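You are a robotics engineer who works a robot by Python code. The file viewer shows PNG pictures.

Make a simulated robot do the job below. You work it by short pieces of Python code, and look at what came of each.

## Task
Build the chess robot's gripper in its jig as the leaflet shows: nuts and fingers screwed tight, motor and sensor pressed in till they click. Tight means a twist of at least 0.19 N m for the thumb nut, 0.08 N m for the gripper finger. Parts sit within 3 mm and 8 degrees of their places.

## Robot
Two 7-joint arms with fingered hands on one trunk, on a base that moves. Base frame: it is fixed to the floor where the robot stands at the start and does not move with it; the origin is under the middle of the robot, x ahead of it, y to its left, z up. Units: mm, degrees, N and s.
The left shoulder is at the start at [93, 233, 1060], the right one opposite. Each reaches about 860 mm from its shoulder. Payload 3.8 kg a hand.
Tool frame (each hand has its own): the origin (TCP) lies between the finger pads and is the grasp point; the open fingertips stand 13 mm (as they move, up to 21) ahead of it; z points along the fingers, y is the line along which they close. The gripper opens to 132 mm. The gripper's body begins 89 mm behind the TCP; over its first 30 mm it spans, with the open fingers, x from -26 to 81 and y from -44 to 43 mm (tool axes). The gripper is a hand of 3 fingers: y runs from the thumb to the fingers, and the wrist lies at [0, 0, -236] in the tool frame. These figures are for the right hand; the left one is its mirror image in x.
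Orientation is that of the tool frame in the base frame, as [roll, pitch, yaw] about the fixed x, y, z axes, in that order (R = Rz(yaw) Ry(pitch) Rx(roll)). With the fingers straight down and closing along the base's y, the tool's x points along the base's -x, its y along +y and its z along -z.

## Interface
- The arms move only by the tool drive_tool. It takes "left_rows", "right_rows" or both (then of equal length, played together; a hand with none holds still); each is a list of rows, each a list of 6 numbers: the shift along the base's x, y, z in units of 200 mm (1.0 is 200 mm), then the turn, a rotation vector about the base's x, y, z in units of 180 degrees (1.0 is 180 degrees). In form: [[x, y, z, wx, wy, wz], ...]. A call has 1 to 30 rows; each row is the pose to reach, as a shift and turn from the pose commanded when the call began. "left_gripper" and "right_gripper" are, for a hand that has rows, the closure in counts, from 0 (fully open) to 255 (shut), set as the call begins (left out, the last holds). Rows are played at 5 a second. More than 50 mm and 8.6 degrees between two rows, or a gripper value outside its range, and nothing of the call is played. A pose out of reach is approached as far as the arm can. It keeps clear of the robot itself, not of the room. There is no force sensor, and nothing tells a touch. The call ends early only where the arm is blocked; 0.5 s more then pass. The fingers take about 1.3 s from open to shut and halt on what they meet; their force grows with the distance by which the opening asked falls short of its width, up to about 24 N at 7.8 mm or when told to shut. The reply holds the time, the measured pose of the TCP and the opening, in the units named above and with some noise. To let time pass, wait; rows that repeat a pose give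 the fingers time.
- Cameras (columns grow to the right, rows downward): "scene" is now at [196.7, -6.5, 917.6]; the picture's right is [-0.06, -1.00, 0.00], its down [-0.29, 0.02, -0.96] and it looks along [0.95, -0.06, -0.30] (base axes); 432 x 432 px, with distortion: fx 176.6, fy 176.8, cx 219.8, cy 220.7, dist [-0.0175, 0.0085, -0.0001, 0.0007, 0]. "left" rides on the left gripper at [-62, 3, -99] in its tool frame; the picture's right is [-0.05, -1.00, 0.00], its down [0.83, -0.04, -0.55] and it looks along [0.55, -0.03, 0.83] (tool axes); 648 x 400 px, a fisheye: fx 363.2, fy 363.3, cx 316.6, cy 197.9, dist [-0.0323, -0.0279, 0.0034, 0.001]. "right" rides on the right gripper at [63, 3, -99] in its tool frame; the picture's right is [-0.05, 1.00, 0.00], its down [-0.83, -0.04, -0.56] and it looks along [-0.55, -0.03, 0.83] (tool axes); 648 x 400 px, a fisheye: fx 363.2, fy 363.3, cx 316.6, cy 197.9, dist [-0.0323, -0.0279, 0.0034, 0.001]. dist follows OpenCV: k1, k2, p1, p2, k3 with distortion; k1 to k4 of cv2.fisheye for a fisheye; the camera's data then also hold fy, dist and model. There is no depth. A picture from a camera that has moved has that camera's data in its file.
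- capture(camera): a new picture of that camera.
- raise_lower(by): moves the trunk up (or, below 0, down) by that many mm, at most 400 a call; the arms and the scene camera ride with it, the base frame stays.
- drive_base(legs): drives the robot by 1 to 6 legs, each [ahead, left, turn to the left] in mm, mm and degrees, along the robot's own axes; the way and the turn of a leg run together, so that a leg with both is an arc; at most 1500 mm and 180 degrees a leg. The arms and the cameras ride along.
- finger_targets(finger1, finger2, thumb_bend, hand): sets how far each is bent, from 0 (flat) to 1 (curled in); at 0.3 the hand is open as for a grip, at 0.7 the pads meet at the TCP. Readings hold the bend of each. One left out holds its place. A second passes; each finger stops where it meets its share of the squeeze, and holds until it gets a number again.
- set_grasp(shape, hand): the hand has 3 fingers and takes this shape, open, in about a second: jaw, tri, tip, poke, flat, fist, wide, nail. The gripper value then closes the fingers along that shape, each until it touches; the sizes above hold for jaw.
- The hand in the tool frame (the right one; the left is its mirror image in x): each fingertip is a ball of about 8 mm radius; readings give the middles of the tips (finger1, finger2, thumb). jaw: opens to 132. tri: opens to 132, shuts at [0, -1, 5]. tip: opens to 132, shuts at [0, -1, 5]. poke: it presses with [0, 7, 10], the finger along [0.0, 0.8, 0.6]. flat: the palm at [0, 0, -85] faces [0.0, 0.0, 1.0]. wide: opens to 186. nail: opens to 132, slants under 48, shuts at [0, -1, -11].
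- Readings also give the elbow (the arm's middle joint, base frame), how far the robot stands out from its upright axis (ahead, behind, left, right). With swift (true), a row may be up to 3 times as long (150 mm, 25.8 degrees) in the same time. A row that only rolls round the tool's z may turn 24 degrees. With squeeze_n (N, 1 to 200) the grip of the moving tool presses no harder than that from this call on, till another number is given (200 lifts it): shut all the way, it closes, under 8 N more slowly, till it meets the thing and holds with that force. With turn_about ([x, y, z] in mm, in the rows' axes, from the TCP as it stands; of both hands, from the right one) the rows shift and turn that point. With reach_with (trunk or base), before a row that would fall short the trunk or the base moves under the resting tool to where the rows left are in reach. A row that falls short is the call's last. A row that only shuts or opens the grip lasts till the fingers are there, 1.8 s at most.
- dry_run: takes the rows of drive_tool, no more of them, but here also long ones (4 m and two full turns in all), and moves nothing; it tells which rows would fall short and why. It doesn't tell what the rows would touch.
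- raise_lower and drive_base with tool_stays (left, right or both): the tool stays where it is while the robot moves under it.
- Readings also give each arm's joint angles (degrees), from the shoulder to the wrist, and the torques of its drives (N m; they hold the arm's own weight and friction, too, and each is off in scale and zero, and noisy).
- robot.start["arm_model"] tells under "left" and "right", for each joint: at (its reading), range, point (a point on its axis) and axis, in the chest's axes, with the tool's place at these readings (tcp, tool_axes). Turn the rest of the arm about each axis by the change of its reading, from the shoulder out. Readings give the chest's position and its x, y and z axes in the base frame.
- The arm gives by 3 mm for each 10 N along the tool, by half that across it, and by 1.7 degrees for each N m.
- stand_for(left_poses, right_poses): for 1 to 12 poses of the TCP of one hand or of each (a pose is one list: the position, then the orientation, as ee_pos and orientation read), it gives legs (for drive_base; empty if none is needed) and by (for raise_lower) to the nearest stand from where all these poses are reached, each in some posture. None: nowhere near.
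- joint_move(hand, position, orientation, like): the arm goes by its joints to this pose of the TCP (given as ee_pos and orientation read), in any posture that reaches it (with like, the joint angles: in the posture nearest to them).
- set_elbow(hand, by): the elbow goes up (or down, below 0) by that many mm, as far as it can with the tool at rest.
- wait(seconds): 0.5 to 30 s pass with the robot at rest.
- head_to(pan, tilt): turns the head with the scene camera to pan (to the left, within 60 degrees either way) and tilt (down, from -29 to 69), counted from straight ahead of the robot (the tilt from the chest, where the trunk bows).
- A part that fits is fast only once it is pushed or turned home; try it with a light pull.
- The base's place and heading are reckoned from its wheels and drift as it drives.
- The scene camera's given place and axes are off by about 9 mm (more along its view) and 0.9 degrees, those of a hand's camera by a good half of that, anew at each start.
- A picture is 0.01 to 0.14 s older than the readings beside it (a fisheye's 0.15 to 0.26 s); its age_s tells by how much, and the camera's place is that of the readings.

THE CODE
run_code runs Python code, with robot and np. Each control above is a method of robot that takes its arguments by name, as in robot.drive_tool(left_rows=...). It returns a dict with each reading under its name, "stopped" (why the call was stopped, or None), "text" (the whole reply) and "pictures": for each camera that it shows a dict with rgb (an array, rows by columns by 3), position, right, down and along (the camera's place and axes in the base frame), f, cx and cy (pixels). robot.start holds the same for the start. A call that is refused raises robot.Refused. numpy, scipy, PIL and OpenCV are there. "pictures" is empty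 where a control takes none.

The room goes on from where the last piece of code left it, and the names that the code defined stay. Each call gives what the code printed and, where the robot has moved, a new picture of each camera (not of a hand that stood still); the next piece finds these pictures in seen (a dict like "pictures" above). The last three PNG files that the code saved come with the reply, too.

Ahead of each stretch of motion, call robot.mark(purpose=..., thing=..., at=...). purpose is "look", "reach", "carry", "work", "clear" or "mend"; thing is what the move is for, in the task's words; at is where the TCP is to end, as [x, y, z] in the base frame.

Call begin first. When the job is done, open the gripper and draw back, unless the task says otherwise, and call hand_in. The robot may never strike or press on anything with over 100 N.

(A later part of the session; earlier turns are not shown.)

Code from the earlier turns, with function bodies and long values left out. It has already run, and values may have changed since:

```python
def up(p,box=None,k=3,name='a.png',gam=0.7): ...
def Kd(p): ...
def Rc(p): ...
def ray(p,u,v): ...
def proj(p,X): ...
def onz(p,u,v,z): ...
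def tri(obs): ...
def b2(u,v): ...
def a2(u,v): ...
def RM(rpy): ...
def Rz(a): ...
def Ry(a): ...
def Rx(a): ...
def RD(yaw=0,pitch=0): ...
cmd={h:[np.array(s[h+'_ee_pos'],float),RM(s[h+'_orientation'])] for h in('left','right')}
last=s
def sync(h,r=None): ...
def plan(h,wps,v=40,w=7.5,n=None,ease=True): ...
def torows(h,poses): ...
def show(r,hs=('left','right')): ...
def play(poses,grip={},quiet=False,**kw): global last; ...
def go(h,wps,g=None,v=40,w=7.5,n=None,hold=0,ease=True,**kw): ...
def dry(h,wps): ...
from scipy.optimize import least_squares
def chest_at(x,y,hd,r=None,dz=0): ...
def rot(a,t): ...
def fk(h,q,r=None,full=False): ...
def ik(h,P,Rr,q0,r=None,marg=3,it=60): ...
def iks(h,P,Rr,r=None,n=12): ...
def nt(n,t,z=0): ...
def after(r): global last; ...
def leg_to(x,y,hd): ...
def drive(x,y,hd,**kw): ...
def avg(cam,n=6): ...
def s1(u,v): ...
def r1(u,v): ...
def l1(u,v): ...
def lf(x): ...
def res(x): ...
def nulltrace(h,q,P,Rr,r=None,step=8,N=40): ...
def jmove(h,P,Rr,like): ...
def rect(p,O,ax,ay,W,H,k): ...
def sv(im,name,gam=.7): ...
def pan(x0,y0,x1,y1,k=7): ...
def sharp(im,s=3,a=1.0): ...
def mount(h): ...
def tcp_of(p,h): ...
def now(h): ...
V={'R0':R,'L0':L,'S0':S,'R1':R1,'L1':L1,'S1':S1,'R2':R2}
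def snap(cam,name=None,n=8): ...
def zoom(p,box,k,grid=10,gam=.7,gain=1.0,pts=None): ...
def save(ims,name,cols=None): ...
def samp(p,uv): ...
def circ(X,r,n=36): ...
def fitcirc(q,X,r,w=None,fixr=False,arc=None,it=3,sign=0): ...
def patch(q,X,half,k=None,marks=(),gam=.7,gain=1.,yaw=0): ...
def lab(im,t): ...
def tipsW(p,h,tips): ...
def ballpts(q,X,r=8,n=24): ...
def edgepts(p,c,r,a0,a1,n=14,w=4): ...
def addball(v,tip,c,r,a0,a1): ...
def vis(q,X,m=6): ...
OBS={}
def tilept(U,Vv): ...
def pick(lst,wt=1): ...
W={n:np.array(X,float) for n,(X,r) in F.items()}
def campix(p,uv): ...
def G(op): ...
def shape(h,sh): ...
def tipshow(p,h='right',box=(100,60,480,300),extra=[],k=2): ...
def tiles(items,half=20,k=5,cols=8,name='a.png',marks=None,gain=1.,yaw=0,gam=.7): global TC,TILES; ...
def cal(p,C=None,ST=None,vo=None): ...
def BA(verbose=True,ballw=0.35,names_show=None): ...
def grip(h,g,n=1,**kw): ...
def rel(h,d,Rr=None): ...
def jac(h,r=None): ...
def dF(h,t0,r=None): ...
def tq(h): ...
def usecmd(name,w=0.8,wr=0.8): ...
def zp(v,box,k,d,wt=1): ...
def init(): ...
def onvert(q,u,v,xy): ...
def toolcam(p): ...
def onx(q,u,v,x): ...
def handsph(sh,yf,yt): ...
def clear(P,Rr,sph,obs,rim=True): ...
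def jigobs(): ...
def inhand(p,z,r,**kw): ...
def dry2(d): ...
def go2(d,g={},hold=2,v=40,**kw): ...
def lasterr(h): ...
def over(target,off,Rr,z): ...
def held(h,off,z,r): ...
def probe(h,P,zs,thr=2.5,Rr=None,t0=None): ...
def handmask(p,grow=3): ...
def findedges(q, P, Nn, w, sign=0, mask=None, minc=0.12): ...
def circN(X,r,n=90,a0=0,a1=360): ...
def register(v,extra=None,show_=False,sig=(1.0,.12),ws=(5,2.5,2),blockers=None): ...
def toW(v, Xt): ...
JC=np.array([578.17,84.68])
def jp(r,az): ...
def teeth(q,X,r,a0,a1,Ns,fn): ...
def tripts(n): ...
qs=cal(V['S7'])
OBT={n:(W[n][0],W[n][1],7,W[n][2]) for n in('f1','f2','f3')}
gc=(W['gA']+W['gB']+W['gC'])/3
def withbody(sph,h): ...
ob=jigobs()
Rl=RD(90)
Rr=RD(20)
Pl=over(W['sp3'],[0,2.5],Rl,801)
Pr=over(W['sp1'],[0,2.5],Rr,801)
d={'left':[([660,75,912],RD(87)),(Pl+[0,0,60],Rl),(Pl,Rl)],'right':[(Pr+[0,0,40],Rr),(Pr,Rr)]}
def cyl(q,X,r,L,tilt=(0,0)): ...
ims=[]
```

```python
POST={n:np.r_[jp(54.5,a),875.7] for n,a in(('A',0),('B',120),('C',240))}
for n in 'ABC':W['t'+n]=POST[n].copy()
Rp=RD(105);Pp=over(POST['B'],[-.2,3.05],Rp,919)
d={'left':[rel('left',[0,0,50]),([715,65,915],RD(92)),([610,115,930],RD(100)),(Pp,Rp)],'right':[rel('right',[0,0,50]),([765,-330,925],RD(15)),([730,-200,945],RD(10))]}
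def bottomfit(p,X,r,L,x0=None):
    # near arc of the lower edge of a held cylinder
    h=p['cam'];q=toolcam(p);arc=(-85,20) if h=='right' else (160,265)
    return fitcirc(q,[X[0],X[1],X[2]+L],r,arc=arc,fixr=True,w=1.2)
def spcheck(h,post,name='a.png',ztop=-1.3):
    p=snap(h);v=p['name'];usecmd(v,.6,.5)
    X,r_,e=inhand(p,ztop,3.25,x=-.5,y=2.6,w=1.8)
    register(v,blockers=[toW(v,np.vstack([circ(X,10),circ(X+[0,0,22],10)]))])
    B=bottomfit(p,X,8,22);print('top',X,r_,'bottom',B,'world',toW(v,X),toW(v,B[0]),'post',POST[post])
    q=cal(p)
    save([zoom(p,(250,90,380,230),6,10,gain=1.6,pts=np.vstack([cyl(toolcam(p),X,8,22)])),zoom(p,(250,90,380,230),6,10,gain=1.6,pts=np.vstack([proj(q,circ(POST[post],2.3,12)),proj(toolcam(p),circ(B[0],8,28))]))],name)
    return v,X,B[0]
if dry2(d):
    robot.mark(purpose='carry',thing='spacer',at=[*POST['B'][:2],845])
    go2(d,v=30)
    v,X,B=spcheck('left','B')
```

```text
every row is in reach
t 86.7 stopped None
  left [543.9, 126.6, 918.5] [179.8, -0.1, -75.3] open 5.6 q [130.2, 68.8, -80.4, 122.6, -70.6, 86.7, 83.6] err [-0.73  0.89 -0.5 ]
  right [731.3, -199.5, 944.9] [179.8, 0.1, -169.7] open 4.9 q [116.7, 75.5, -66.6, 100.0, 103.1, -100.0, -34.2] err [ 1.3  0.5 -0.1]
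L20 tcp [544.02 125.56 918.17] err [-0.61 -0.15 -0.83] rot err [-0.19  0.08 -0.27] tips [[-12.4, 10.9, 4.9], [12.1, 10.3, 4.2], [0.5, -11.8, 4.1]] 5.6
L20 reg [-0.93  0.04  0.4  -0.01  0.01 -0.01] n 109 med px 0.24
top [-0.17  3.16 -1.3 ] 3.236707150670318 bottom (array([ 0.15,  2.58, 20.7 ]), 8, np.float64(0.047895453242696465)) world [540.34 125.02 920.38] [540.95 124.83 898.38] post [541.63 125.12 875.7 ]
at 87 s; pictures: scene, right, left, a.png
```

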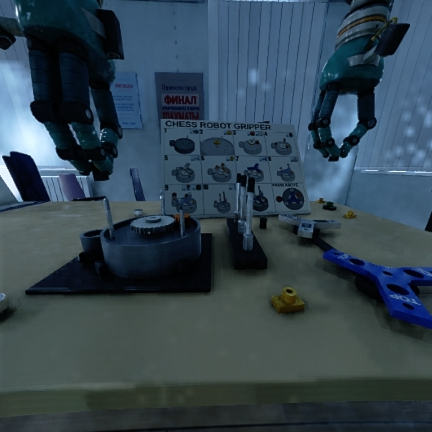

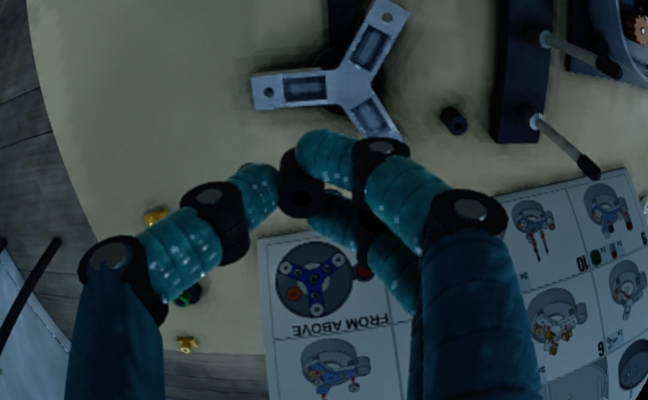

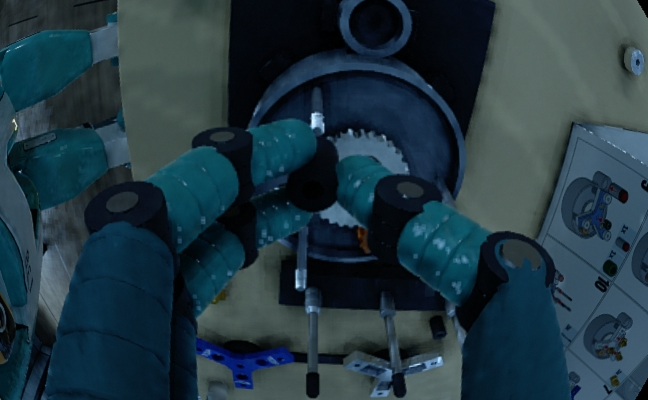

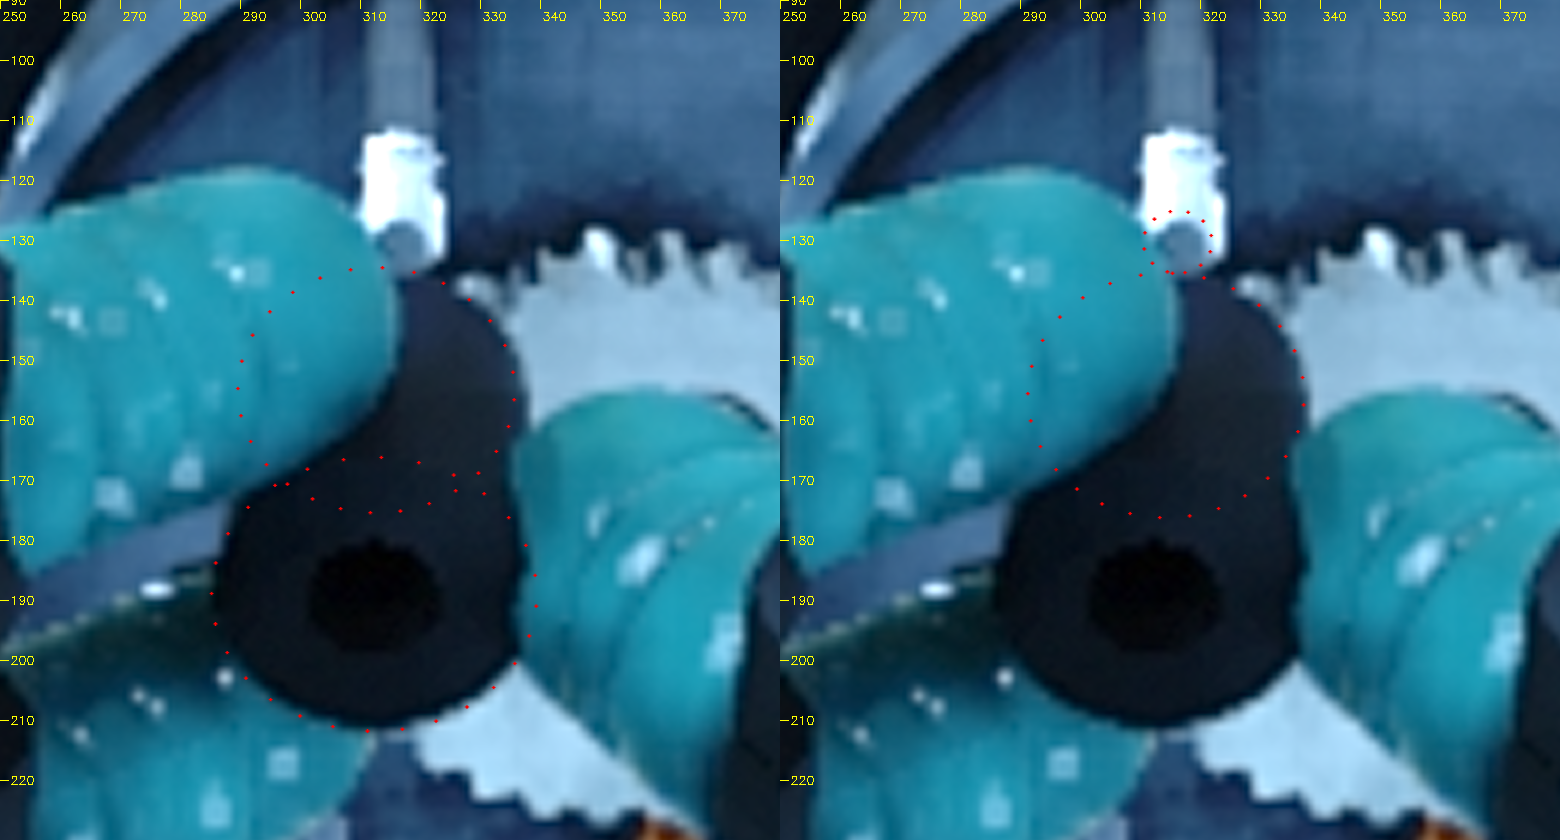

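```python
def insert(h,dxy,zc,zend,depths=(2,5),thr=2.0,v=8):
    P=cmd[h][0]+[dxy[0],dxy[1],0]
    go(h,[([P[0],P[1],zc+2.5],None)],v=8,quiet=True);t0=tq(h);q0=dict(last)
    if not probe(h,P,[zc-d for d in depths],thr=thr,t0=t0): print('RESISTANCE');return False
    if zend is not None:
        go(h,[([P[0],P[1],zend],None)],v=v,quiet=True,hold=1);print('end F %.1f'%dF(h,t0),lasterr(h))
    return True
ok=insert('left',(1.0,0),896.4,None)
p=snap('left');X2=inhand(p,-1.3,3.25,x=-.5,y=2.6,w=1.8);print(X2)
if ok and np.abs(X2[0]-X).max()<1:
    go('left',[([*cmd['left'][0][:2],845],None)],v=8,hold=1);p=snap('left')
save(zoom(p,(230,90,400,260),5,10,gain=1.8),'a.png')
```

```text
z 894.4 F 1.8 read [-0.73  0.89  0.7 ] cam [ 0.5  -0.61  0.15]
z 891.4 F 1.8 read [-0.13 -0.01 -0.5 ] cam [-1.21 -1.45 -1.31]
L21 tcp [544.42 124.27 890.09] err [-1.21 -1.45 -1.31] rot err [-0.23  0.16 -0.34] tips [[-12.4, 10.9, 4.9], [12.1, 10.3, 4.2], [0.5, -11.8, 4.1]] 5.6
(array([-0.04,  3.09, -1.3 ]), np.float64(3.27050157071776), np.float64(0.06250334067257571))
t 91.1 stopped None
  left [545.9, 125.5, 843.5] [179.7, -0.1, -75.3] open 5.5 q [122.6, 66.7, -85.4, 125.0, -81.0, 79.8, 85.9] err [ 0.27 -0.21 -1.5 ]
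L22 tcp [546.08 125.64 843.86] err [ 0.45 -0.08 -1.14] rot err [-0.19  0.14 -0.31] tips [[-12.4, 10.9, 4.9], [11.8, 11.6, 5.2], [0.5, -11.8, 4.1]] 5.5
at 91 s; pictures: scene, left, a.png
```

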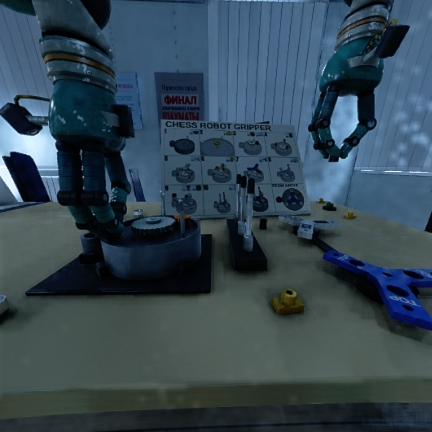

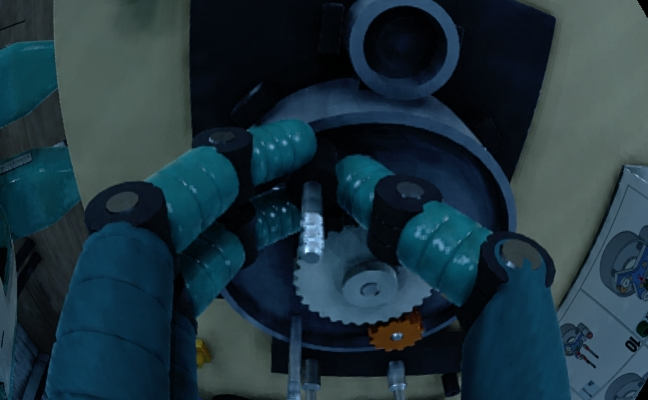

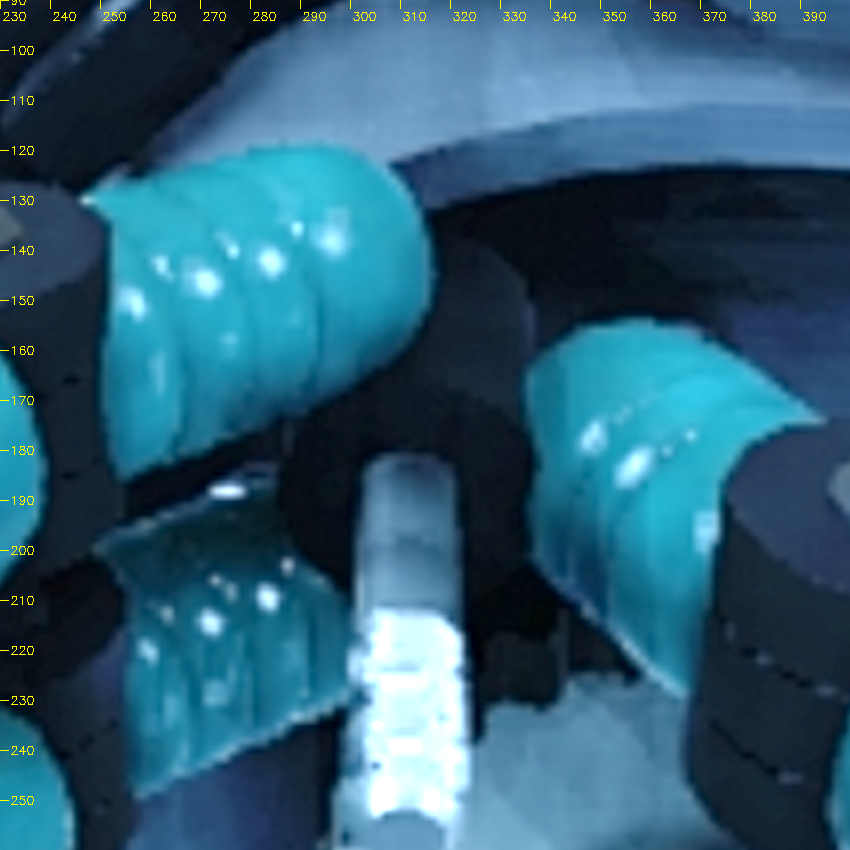

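```python
robot.mark(purpose='clear',thing='spacer',at=[545,290,930])
grip('left',G(18),quiet=True,squeeze_n=200);print(last['left_fingertips'])
Rp=RD(5);Pp=over(POST['A'],[-.9,2.1],Rp,919)
go('left',[rel('left',[0,0,55]),([545,200,925],RD(100))],v=30,quiet=True)
d={'left':[([545,295,930],RD(95))],'right':[([670,0,950],RD(6)),(Pp+[0,-8,12],Rp),(Pp,Rp)]}
if dry2(d):
    robot.mark(purpose='carry',thing='spacer',at=[*POST['A'][:2],845])
    go2(d,v=35,squeeze_n=8)
    v,X,B=spcheck('right','A')
```

```text
[[-11.9, 17.1, 5.8], [12.4, 17.2, 5.7], [-0.6, -17.3, 3.8]]
every row is in reach
t 96.6 stopped None
  left [545.3, 294.6, 930.1] [-179.9, 0.0, -85.2] open 16.7 q [126.1, 92.5, -82.3, 116.9, -71.5, 91.0, 44.0] err [ 0.3 -0.4  0.1]
  right [631.1, 93.6, 919.4] [179.9, 0.1, -174.9] open 5.6 q [127.6, 29.8, -71.9, 81.4, 99.5, -96.3, -1.7] err [ 0.35 -0.33  0.4 ]
R20 tcp [629.    94.85 918.17] err [-1.74  0.91 -0.83] rot err [-0.05  0.02  0.13] tips [[12.2, 7.9, 4.9], [-11.8, 8.4, 5.4], [-0.5, -11.9, 3.7]] 5.6
R20 reg [ 1.02 -0.94  0.64 -0.03 -0.01  0.  ] n 118 med px 0.23
top [-0.97  2.17 -1.3 ] 3.2500377473218993 bottom (array([-0.85,  2.08, 20.7 ]), 8, np.float64(0.057258705760808465)) world [631.86  95.56 920.62] [631.75  95.43 898.62] post [631.46  96.1  875.7 ]
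at 97 s; pictures: scene, right, left, a.png
```

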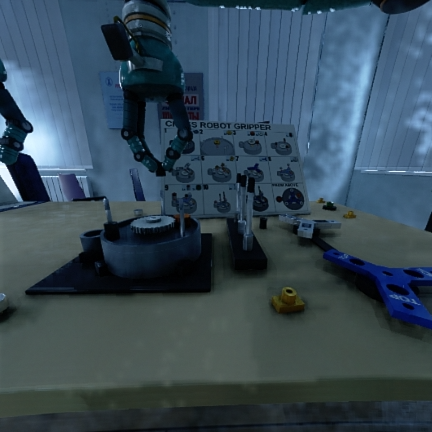

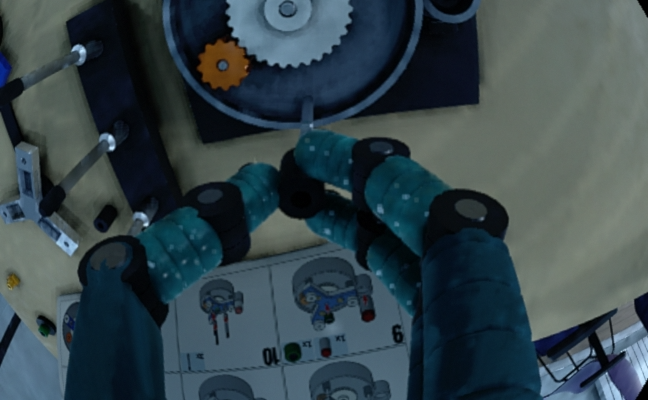

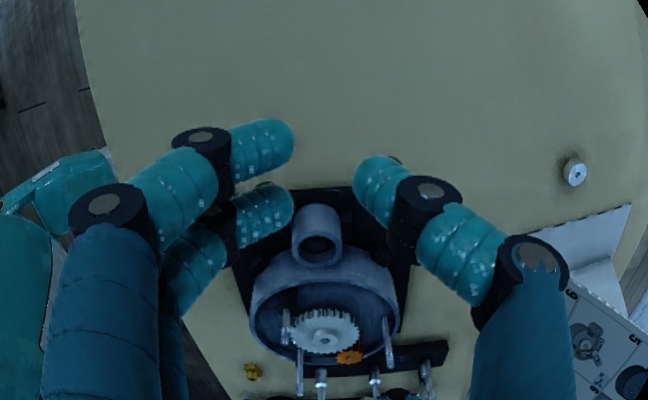

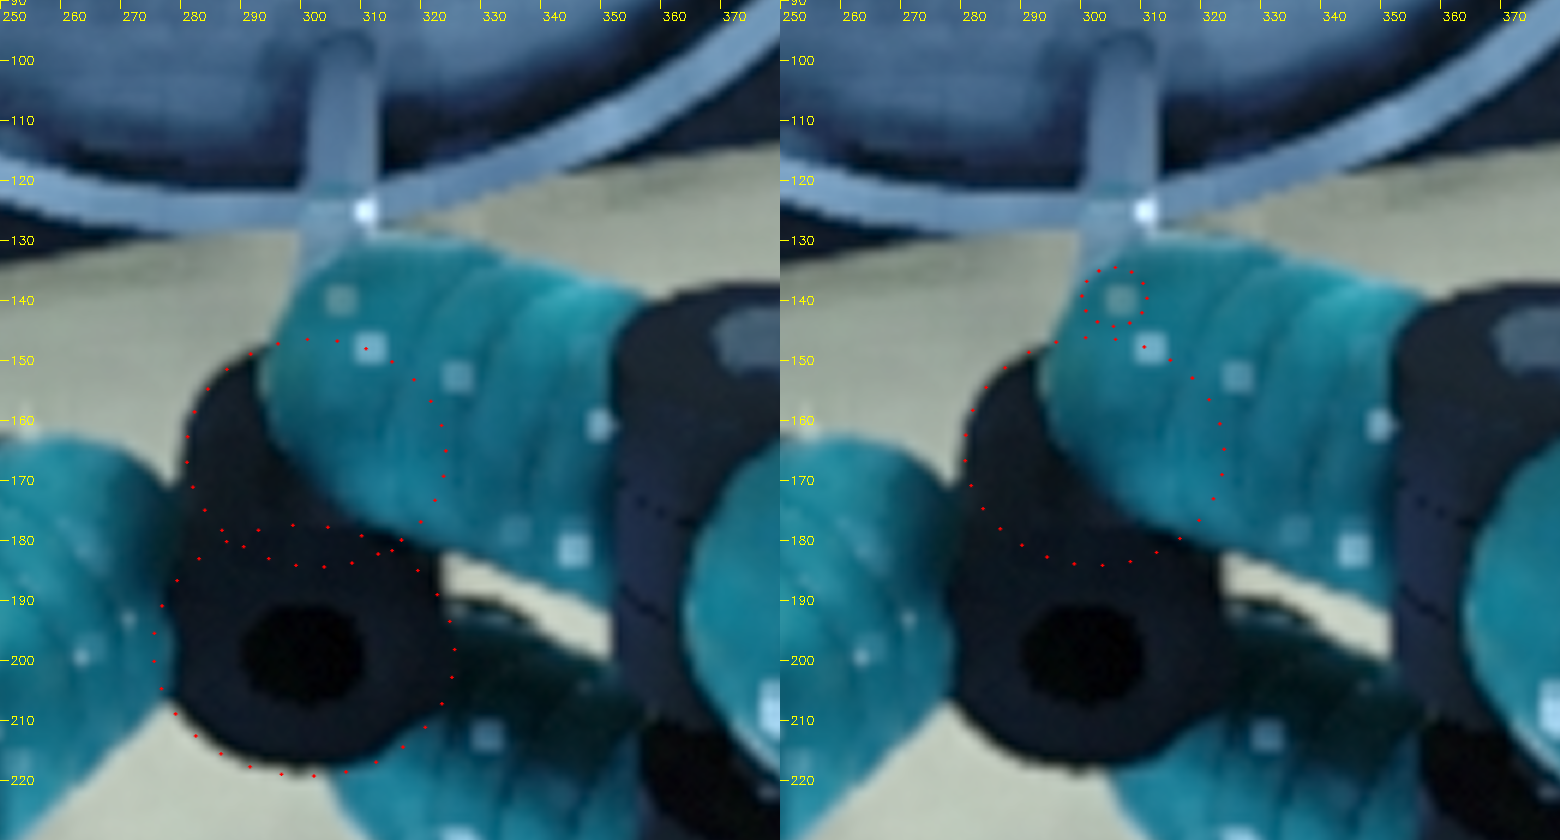

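```python
def spinsert(h,dxy,X):
    ok=insert(h,dxy,896.4,None,thr=2.5)
    p=snap(h);X2=inhand(p,-1.3,3.25,x=X[0],y=X[1],w=1.8);print(X2,bottomfit(p,X,8,22))
    ok=ok and np.abs(X2[0]-X).max()<1
    if ok:
        go(h,[([*cmd[h][0][:2],845],None)],v=8,hold=1);p=snap(h)
    save(zoom(p,(230,90,400,260),5,10,gain=1.8),'a.png');return ok
spinsert('right',(-.3,.65),X)
```

```text
z 894.4 F 0.3 read [-0.05 -0.38  0.1 ] cam [ 0.06 -0.4   0.54]
z 891.4 F -0.2 read [ 0.35 -0.08  0.3 ] cam [-0.01 -0.36 -0.6 ]
R21 tcp [630.43  94.23 890.8 ] err [-0.01 -0.36 -0.6 ] rot err [-0.05  0.    0.22] tips [[12.2, 7.9, 4.9], [-11.8, 8.4, 5.4], [-0.5, -11.9, 3.7]] 5.6
(array([-0.97,  2.19, -1.3 ]), np.float64(3.191771284703895), np.float64(0.07436411403580764)) (array([-0.96,  2.02, 20.7 ]), 8, np.float64(0.03645981832500419))
t 101.2 stopped None
  right [630.6, 95.0, 844.7] [-180.0, 0.0, -174.9] open 5.6 q [122.1, 29.0, -76.3, 84.2, 94.6, -89.9, -0.5] err [ 0.15  0.42 -0.3 ]
R22 tcp [629.48  94.05 845.39] err [-0.96 -0.53  0.39] rot err [-0.02 -0.08  0.19] tips [[12.2, 7.9, 4.9], [-11.8, 8.4, 5.4], [-0.5, -11.9, 3.7]] 5.6
at 101 s; pictures: scene, right, a.png
```

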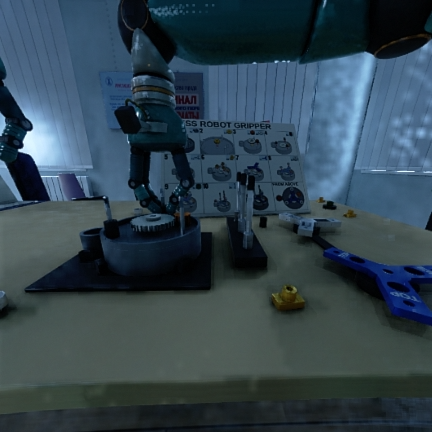

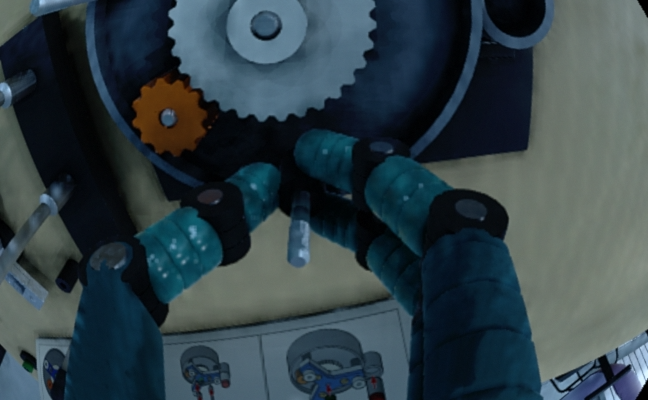

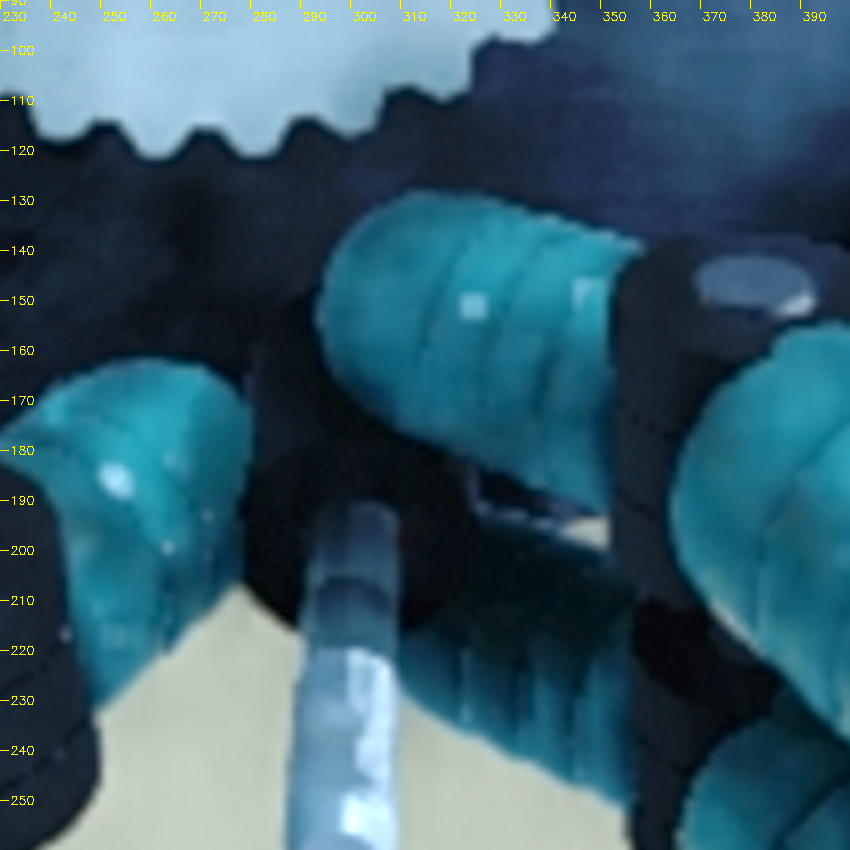

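```python
robot.mark(purpose='clear',thing='spacer',at=[630,95,930])
grip('right',G(18),quiet=True,squeeze_n=200)
Rr=RD(88);Pr=over(W['sp2'],[0,2.5],Rr,801)
go('right',[rel('right',[0,0,55])],v=30,quiet=True)
wp=[([665,40,938],RD(35)),([735,-70,935],RD(80)),(Pr+[0,0,95],Rr),(Pr,Rr)]
if dry2({'right':wp}):
    robot.mark(purpose='reach',thing='spacer',at=list(Pr))
    go('right',wp,g=G(28),v=26,hold=2)
    p=snap('right');print(inhand(p,-1.3,8,y=2.5,w=2),inhand(p,-1.3,3.3,y=2.5,w=2))
```

```text
every row is in reach
t 107.0 stopped None
  right [749.9, -82.8, 801.6] [179.8, 0.3, -91.9] open 27.3 q [106.8, 53.2, -70.8, 88.9, 88.6, -89.2, -105.7] err [ 1.29 -0.59  0.6 ]
R23 tcp [748.28 -82.71 799.96] err [-0.32 -0.5  -1.04] rot err [ 0.26  0.24 -0.03] tips [[11.3, 22.4, 5.9], [-12.0, 22.1, 4.3], [0.6, -23.0, 3.5]] 27.3
(array([ 1.08,  2.42, -1.3 ]), np.float64(7.958563824622315), np.float64(0.06136495628084613)) (array([ 0.97,  2.35, -1.3 ]), np.float64(3.126073862361266), np.float64(0.09823905403480623))
at 107 s; pictures: scene, right
```

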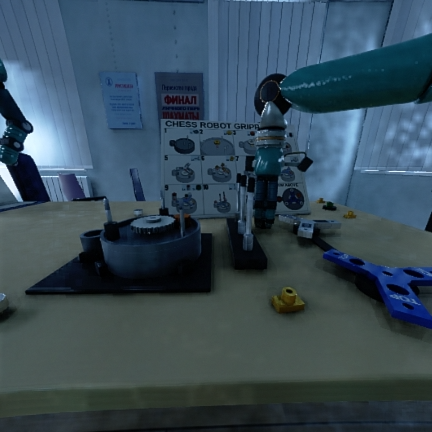

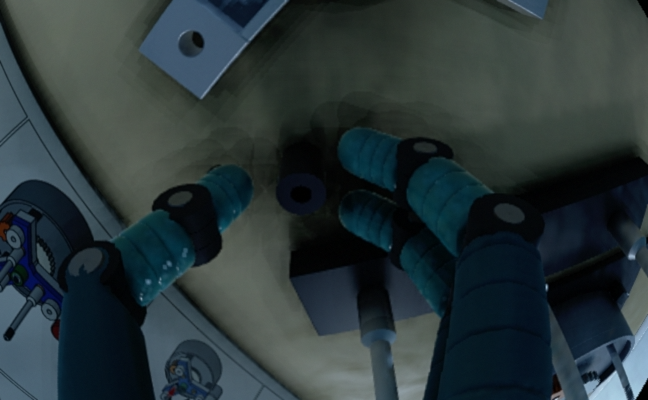

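```python
grip('right',255,squeeze_n=8,n=2)
p=snap('right');X,r_,e=inhand(p,-1.3,3.25,x=.8,y=2.6,w=1.8);print(X,r_)
Rp=RD(88);Pp=over(POST['C'],X,Rp,919)
wp=[rel('right',[0,0,90]),([735,-78,935],Rp),([600,10,940],Rp),(Pp,Rp)]
if dry2({'right':wp}) and 3<last['right_opening']<9:
    robot.mark(purpose='carry',thing='spacer',at=[*POST['C'][:2],845])
    go('right',wp,v=30,hold=2)
    v,X,B=spcheck('right','C')
```

```text
t 108.5 stopped None
  right [750.1, -83.0, 801.9] [179.8, 0.3, -92.0] open 5.6 q [106.8, 53.3, -70.7, 89.0, 88.6, -89.2, -105.6] err [ 1.49 -0.79  0.9 ]
R24 tcp [748.33 -83.   800.37] err [-0.28 -0.8  -0.63] rot err [ 0.26  0.23 -0.07] tips [[12.3, 8.5, 4.5], [-12.2, 10.8, 4.8], [-0.6, -12.0, 4.0]] 5.6
[-0.07  2.47 -1.3 ] 3.0976395698317707
every row is in reach
t 111.9 stopped None
  right [563.7, 33.1, 918.5] [179.9, 0.3, -91.9] open 4.6 q [123.5, 38.8, -66.8, 106.0, 101.1, -97.3, -69.3] err [-0.18  0.44 -0.5 ]
R25 tcp [563.51  31.97 918.49] err [-0.38 -0.69 -0.51] rot err [ 0.19  0.09 -0.  ] tips [[11.9, 9.0, 6.4], [-12.2, 10.8, 4.8], [-0.9, -11.0, 4.4]] 4.6
R25 reg [-0.07  0.38 -0.51  0.05  0.01  0.  ] n 125 med px 0.24
top [-0.45  3.21 -1.3 ] 3.222075241233125 bottom (array([-1.3,  2.8, 20.7]), 8, np.float64(0.03505606110520354)) world [560.44  33.41 919.65] [560.85  34.29 897.65] post [561.42  32.82 875.7 ]
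at 112 s; pictures: scene, right, a.png
```

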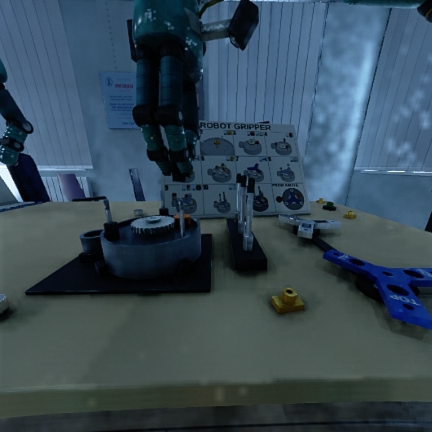

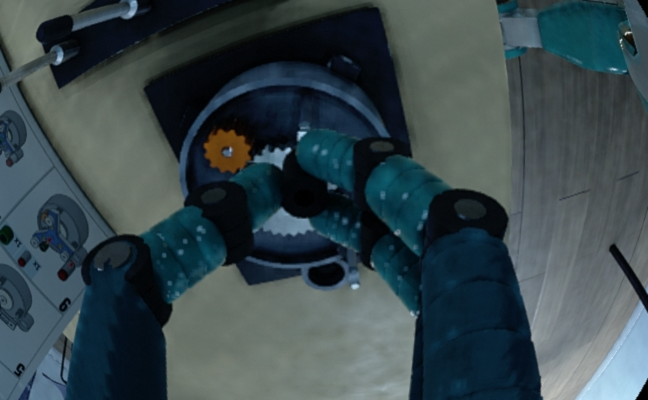

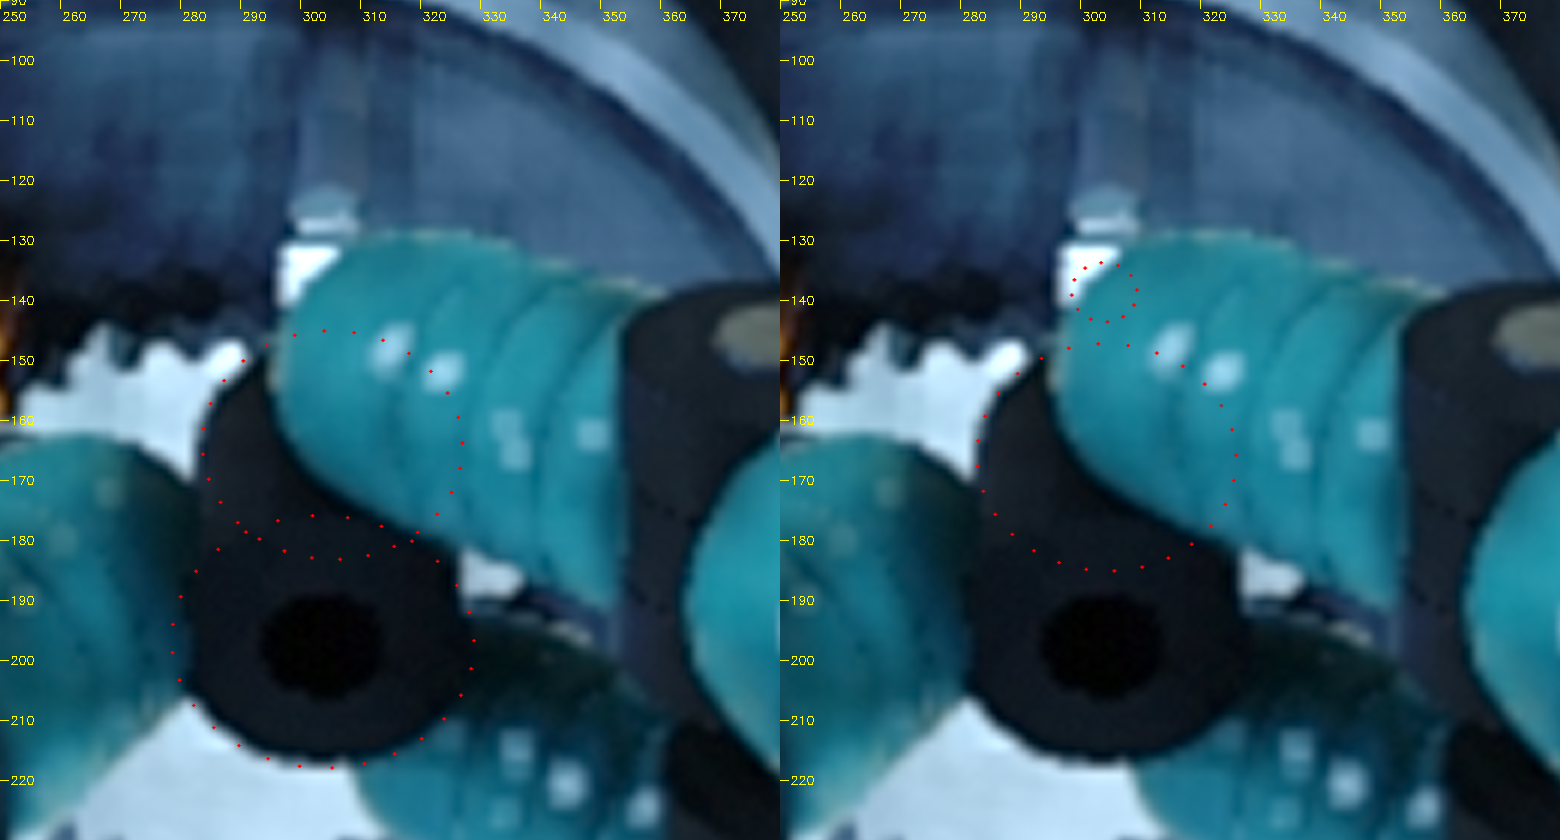

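```python
spinsert('right',(.7,-.95),X)
```

```text
z 894.4 F 0.8 read [ 0.72 -0.71  0.1 ] cam [-1.73 -0.51  0.26]
z 891.4 F 0.7 read [ 1.42  0.69 -0.1 ] cam [-1.26 -0.04  0.22]
R26 tcp [563.32  31.67 891.62] err [-1.26 -0.04  0.22] rot err [0.3  0.13 0.01] tips [[12.3, 8.2, 4.7], [-12.2, 10.8, 4.8], [-0.9, -11.0, 4.4]] 4.7
(array([-0.7 ,  3.14, -1.3 ]), np.float64(3.277821200052206), np.float64(0.060929726864825194)) (array([-0.44,  3.42, 20.7 ]), 8, np.float64(0.07811720111238547))
t 116.6 stopped None
  right [565.3, 30.6, 844.1] [179.9, 0.3, -91.9] open 5.2 q [117.2, 37.9, -72.4, 108.6, 93.2, -91.4, -68.7] err [ 0.72 -1.11 -0.9 ]
R27 tcp [563.97  31.77 845.15] err [-0.62  0.06  0.15] rot err [0.24 0.17 0.  ] tips [[11.4, 8.9, 6.0], [-12.2, 10.8, 4.8], [-0.9, -11.0, 4.4]] 5.2
at 117 s; pictures: scene, right, a.png
```

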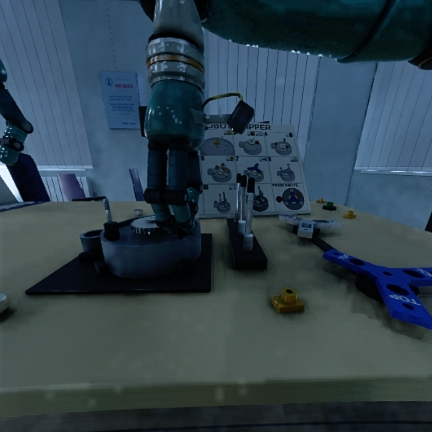

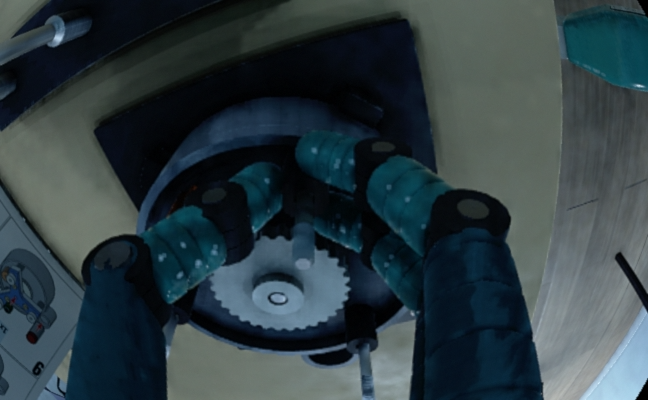

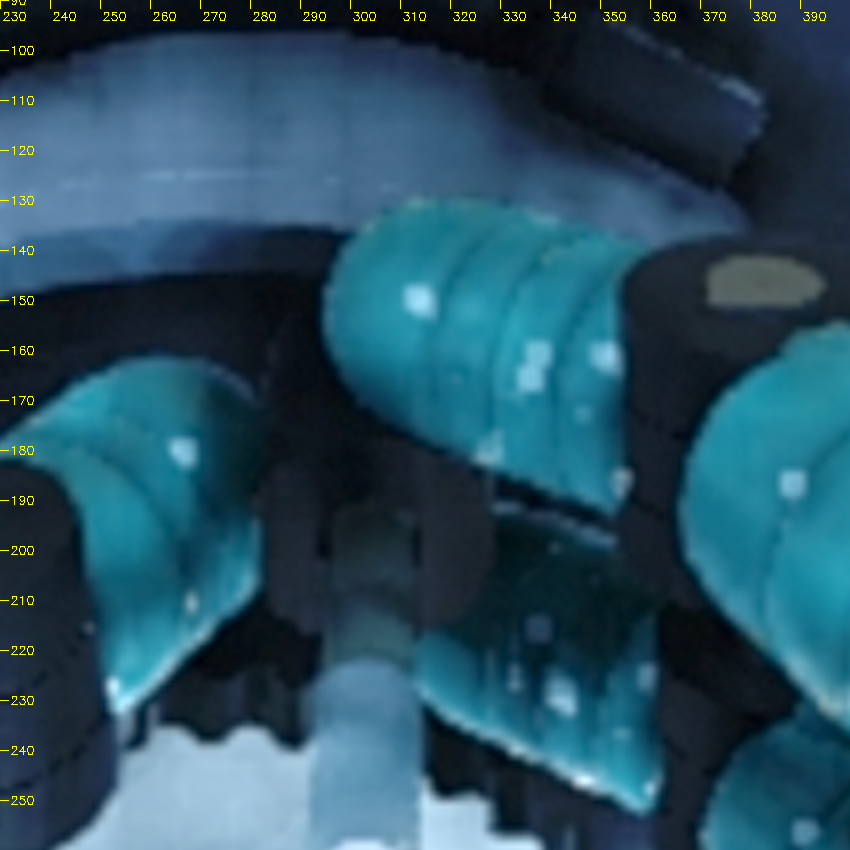

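```python
robot.mark(purpose='clear',thing='spacer',at=[564,32,930])
grip('right',G(18),quiet=True,squeeze_n=200)
go('right',[rel('right',[0,0,58])],v=30,quiet=True)
Rr=RD(11.9);Pr=over(gc,[0,22.7],Rr,850)
wp=[([590,5,940],RD(75)),([680,-110,945],RD(35)),(Pr+[0,0,60],Rr),(Pr,Rr)]
if dry2({'right':wp}):
    robot.mark(purpose='reach',thing='guide plate (grey star)',at=[Pr[0],Pr[1],806])
    go('right',wp,g=G(106),v=32,hold=2)
    p=snap('right');v=p['name'];usecmd(v,.6,.5);q=cal(p)
    for n in('gA','gB','gC'):print(n,W[n],fitcirc(q,W[n],3.4,w=2))
    save(patch(q,gc,80,7,yaw=11.9),'a.png')
    save(zoom(snap('scene'),(270,195,350,245),12,10,gain=1.3),'b.png')
```

```text
every row is in reach
t 122.0 stopped None
  right [735.1, -192.2, 850.2] [-180.0, -0.1, -168.0] open 103.8 q [109.1, 73.7, -72.1, 102.6, 96.4, -89.1, -35.1] err [0.43 0.7  0.2 ]
R28 tcp [ 735.17 -193.49  850.12] err [ 0.5  -0.59  0.12] rot err [-0.06  0.07  0.3 ] tips [[12.3, 60.8, 6.4], [-11.9, 61.4, 5.6], [-0.7, -62.0, 3.9]] 103.8
gA [ 741.21 -223.7   806.2 ] (array([ 741.21, -222.87,  806.2 ]), np.float64(3.41605838212237), np.float64(0.05657502539443414))
gB [ 770.29 -134.55  805.92] (array([ 770.49, -134.25,  805.92]), np.float64(3.1365977684802546), np.float64(0.09239224195692192))
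gC [ 678.48 -153.82  806.23] (array([ 678.78, -153.39,  806.23]), np.float64(3.4311531924350485), np.float64(0.05177682829917579))
S12
at 122 s; pictures: scene, right, a.png, b.png
```

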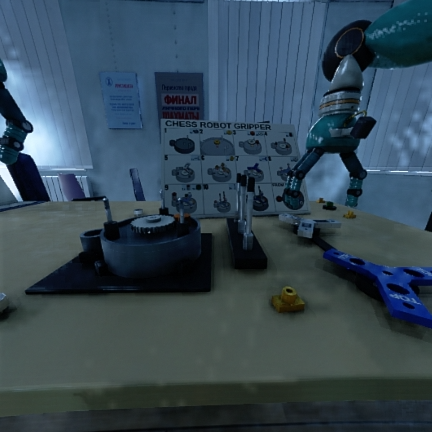

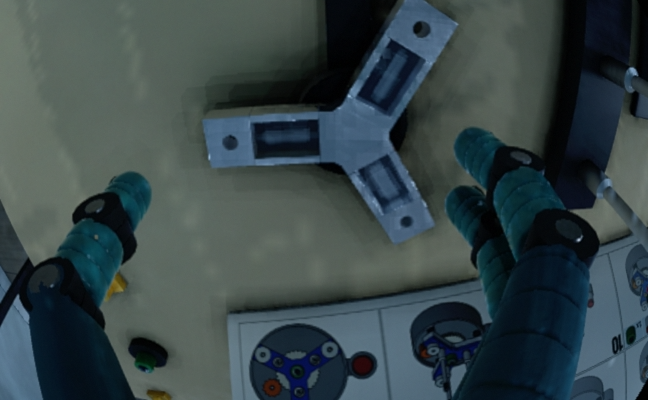

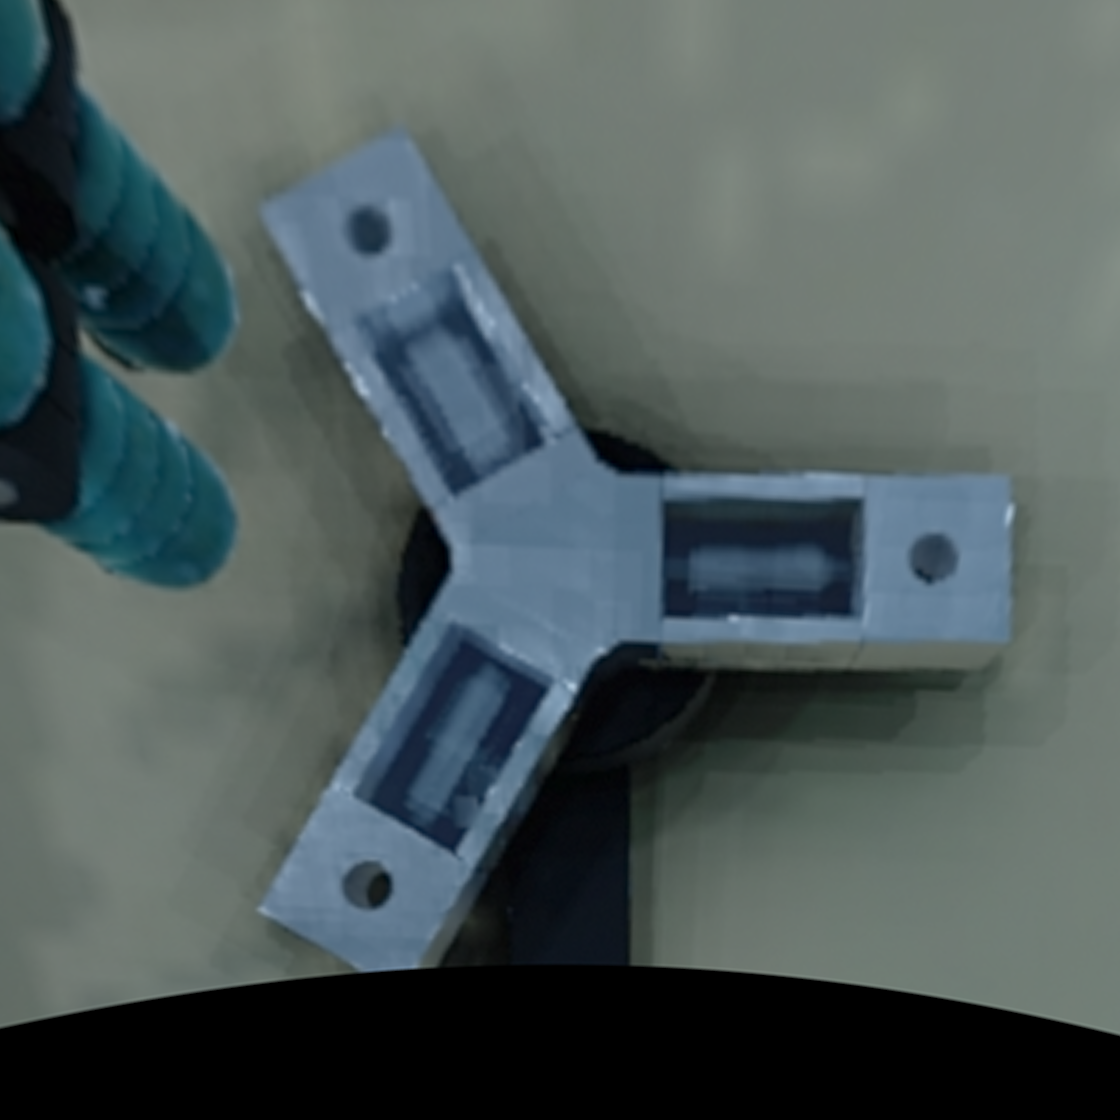

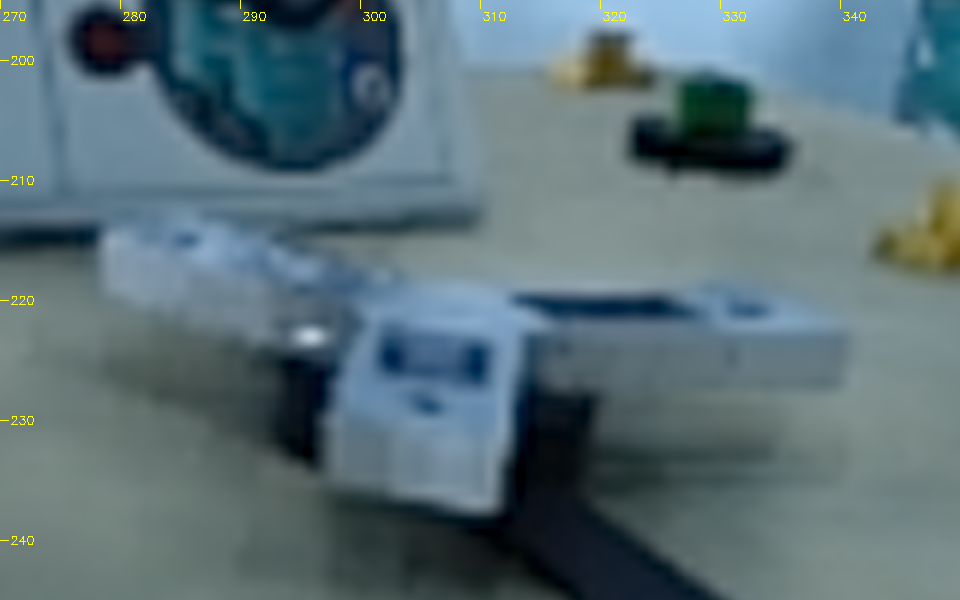

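```python
gc=np.array([730.15,-170.25,806.1]);Pr=over(gc,[0,21.5],Rr,806)
go('right',[(Pr,Rr)],v=12,hold=1)
def starfit(p,ztop,c=(0,21.5),a0=-90,R=54.1,rh=3.45,use=(0,1,2),w=2):
    q=toolcam(p);out=[];mod=[]
    for k in use:
        a=np.radians(a0+120*k);X=np.array([c[0]+R*np.cos(a),c[1]+R*np.sin(a),ztop]);X,r_,e=fitcirc(q,X,rh,w=w);out.append(X);mod.append([np.cos(np.radians(120*k)),np.sin(np.radians(120*k))]);print('  hole',k,X,round(r_,2),round(e,2))
    A=np.array(out)[:,:2];M=np.array(mod);za=A[:,0]+1j*A[:,1];zm=M[:,0]+1j*M[:,1];k=((za-za.mean())*np.conj(zm-zm.mean())).sum()/(abs(zm-zm.mean())**2).sum();c=za.mean()-k*zm.mean()
    return np.array([c.real,c.imag]),np.degrees(np.angle(k)),abs(k)
p=snap('right');print(starfit(p,0,use=(0,1)))
grip('right',255,squeeze_n=14,n=2)
p=snap('right');print(starfit(p,0,use=(0,1)))
```

```text
t 123.7 stopped None
  right [735.0, -191.5, 806.8] [-180.0, -0.1, -168.0] open 103.8 q [104.6, 72.2, -73.3, 102.9, 92.5, -84.9, -34.5] err [ 0.42 -0.21  0.8 ]
R29 tcp [ 733.82 -191.29  805.78] err [-0.77  0.   -0.22] rot err [-0.17 -0.01  0.21] tips [[12.3, 60.8, 6.4], [-11.9, 61.4, 5.6], [-0.7, -62.0, 3.9]] 103.8
  hole 0 [  0.43 -32.35   0.  ] 3.44 0.05
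  hole 1 [47.08 48.98  0.  ] 3.55 0.04
(array([ 0.28, 21.79]), np.float64(-89.8400225344926), np.float64(54.135096599993126))
t 125.7 stopped None
  right [735.0, -191.3, 806.9] [179.9, 0.0, -168.0] open 79.6 q [104.6, 72.2, -73.3, 102.9, 92.5, -84.8, -34.5] err [ 0.42 -0.01  0.9 ]
R30 tcp [ 733.72 -191.1   805.9 ] err [-0.86  0.18 -0.1 ] rot err [-0.13 -0.02  0.22] tips [[12.2, 47.6, 5.4], [-12.4, 46.7, 5.7], [-0.5, -51.4, 4.3]] 79.6
  hole 0 [  0.25 -33.03   0.  ] 3.52 0.06
  hole 1 [46.33 49.29  0.  ] 3.58 0.05
(array([-0.47, 21.43]), np.float64(-89.23606071447543), np.float64(54.463228508394316))
at 126 s; pictures: scene, right
```

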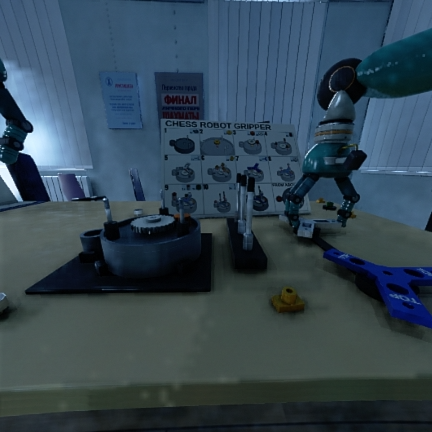

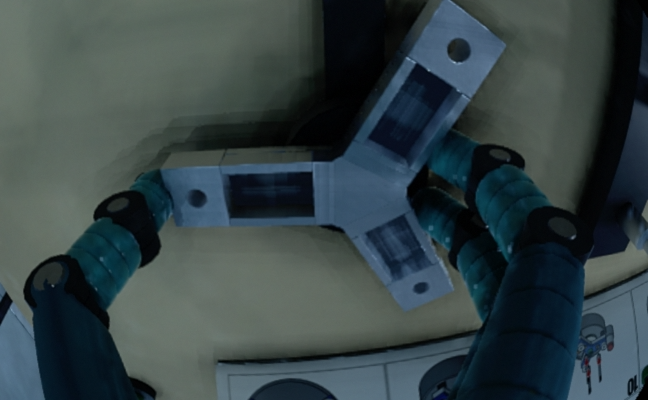

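```python
def starmodel(R=54.1,rh=3.45,hw=11.9,L=64.8,pocket=True,big=None):
    P=[];N=[]
    for k in range(3):
        Z=Rz(120*k);a,b=circN([R,0,0],rh,24);p=[a];n=[b]
        for s_ in(1,-1):
            x=np.linspace(12,L-2,16);p.append(np.stack([x,0*x+s_*hw,0*x],1));n.append(np.tile([0,s_,0],(16,1)))
        y=np.linspace(-hw+2,hw-2,8);p.append(np.stack([0*y+L,y,0*y],1));n.append(np.tile([1,0,0],(8,1)))
        if big: a,b=circN([big[0],0,0],big[1],24);p.append(a);n.append(b)
        P.append(Z.apply(np.vstack(p)));N.append(Z.apply(np.vstack(n)))
    return np.vstack(P),np.vstack(N)
def posefit(q,model,x0,mask=None,ws=(4,2.5,1.5),minc=.15,prior=None):
    P,N=model;x=np.array(x0,float)
    def T(x): Rr=Rx(x[3])*Ry(x[4])*Rz(x[5]);return Rr.apply(P)+x[:3],Rr.apply(N)
    for w in ws:
        uv,n,ok,st=findedges(q,*T(x),w,mask=mask,minc=minc)
        f=lambda y:np.r_[((proj(q,T(y)[0])-uv)*n).sum(1)[ok],[] if prior is None else (y-x0)/np.array(prior)*.5]
        o=least_squares(f,x,loss='cauchy',f_scale=.4);x=o.x
    return x,np.median(np.abs(o.fun)),uv[ok],T
GM=starmodel()
x29,e,uv,T=posefit(toolcam(V['R29']),GM,[.3,21.8,0,0,0,-89.8]);print('on stand',x29,e)
print('gripped',posefit(toolcam(V['R30']),GM,[0,21.4,0,0,0,-89.4])[:2])
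robot.mark(purpose='carry',thing='guide plate (grey star)',at=[571,63,857])
go('right',[rel('right',[0,0,30])],v=10,hold=1)
p=snap('right');xg,e,uv,T=posefit(toolcam(p),GM,[0,21.4,0,0,0,-89.4]);print('lifted',xg,e)
save(zoom(p,(130,0,530,330),4,20,gain=1.3,pts=proj(toolcam(p),T(xg)[0])),'a.png')
```

```text
on stand [  0.38  21.66  -0.29  -0.39   0.27 -89.97] 0.2298398135233954
gripped (array([ -0.02,  21.3 ,  -0.73,  -0.2 ,   0.19, -89.33]), np.float64(0.2353897708130458))
t 127.1 stopped None
  right [734.6, -192.1, 837.5] [-180.0, -0.1, -168.0] open 79.1 q [107.0, 73.1, -71.5, 102.9, 94.8, -88.3, -34.7] err [ 0.02 -0.81  1.5 ]
R31 tcp [ 734.03 -191.03  835.84] err [-0.56  0.25 -0.16] rot err [-0.12  0.03  0.28] tips [[12.2, 47.6, 5.4], [-12.4, 46.7, 5.7], [-0.5, -51.4, 4.3]] 79.1
lifted [ -0.02  21.    -0.48   0.01  -0.52 -89.27] 0.2253850023826547
at 127 s; pictures: scene, right, a.png
```

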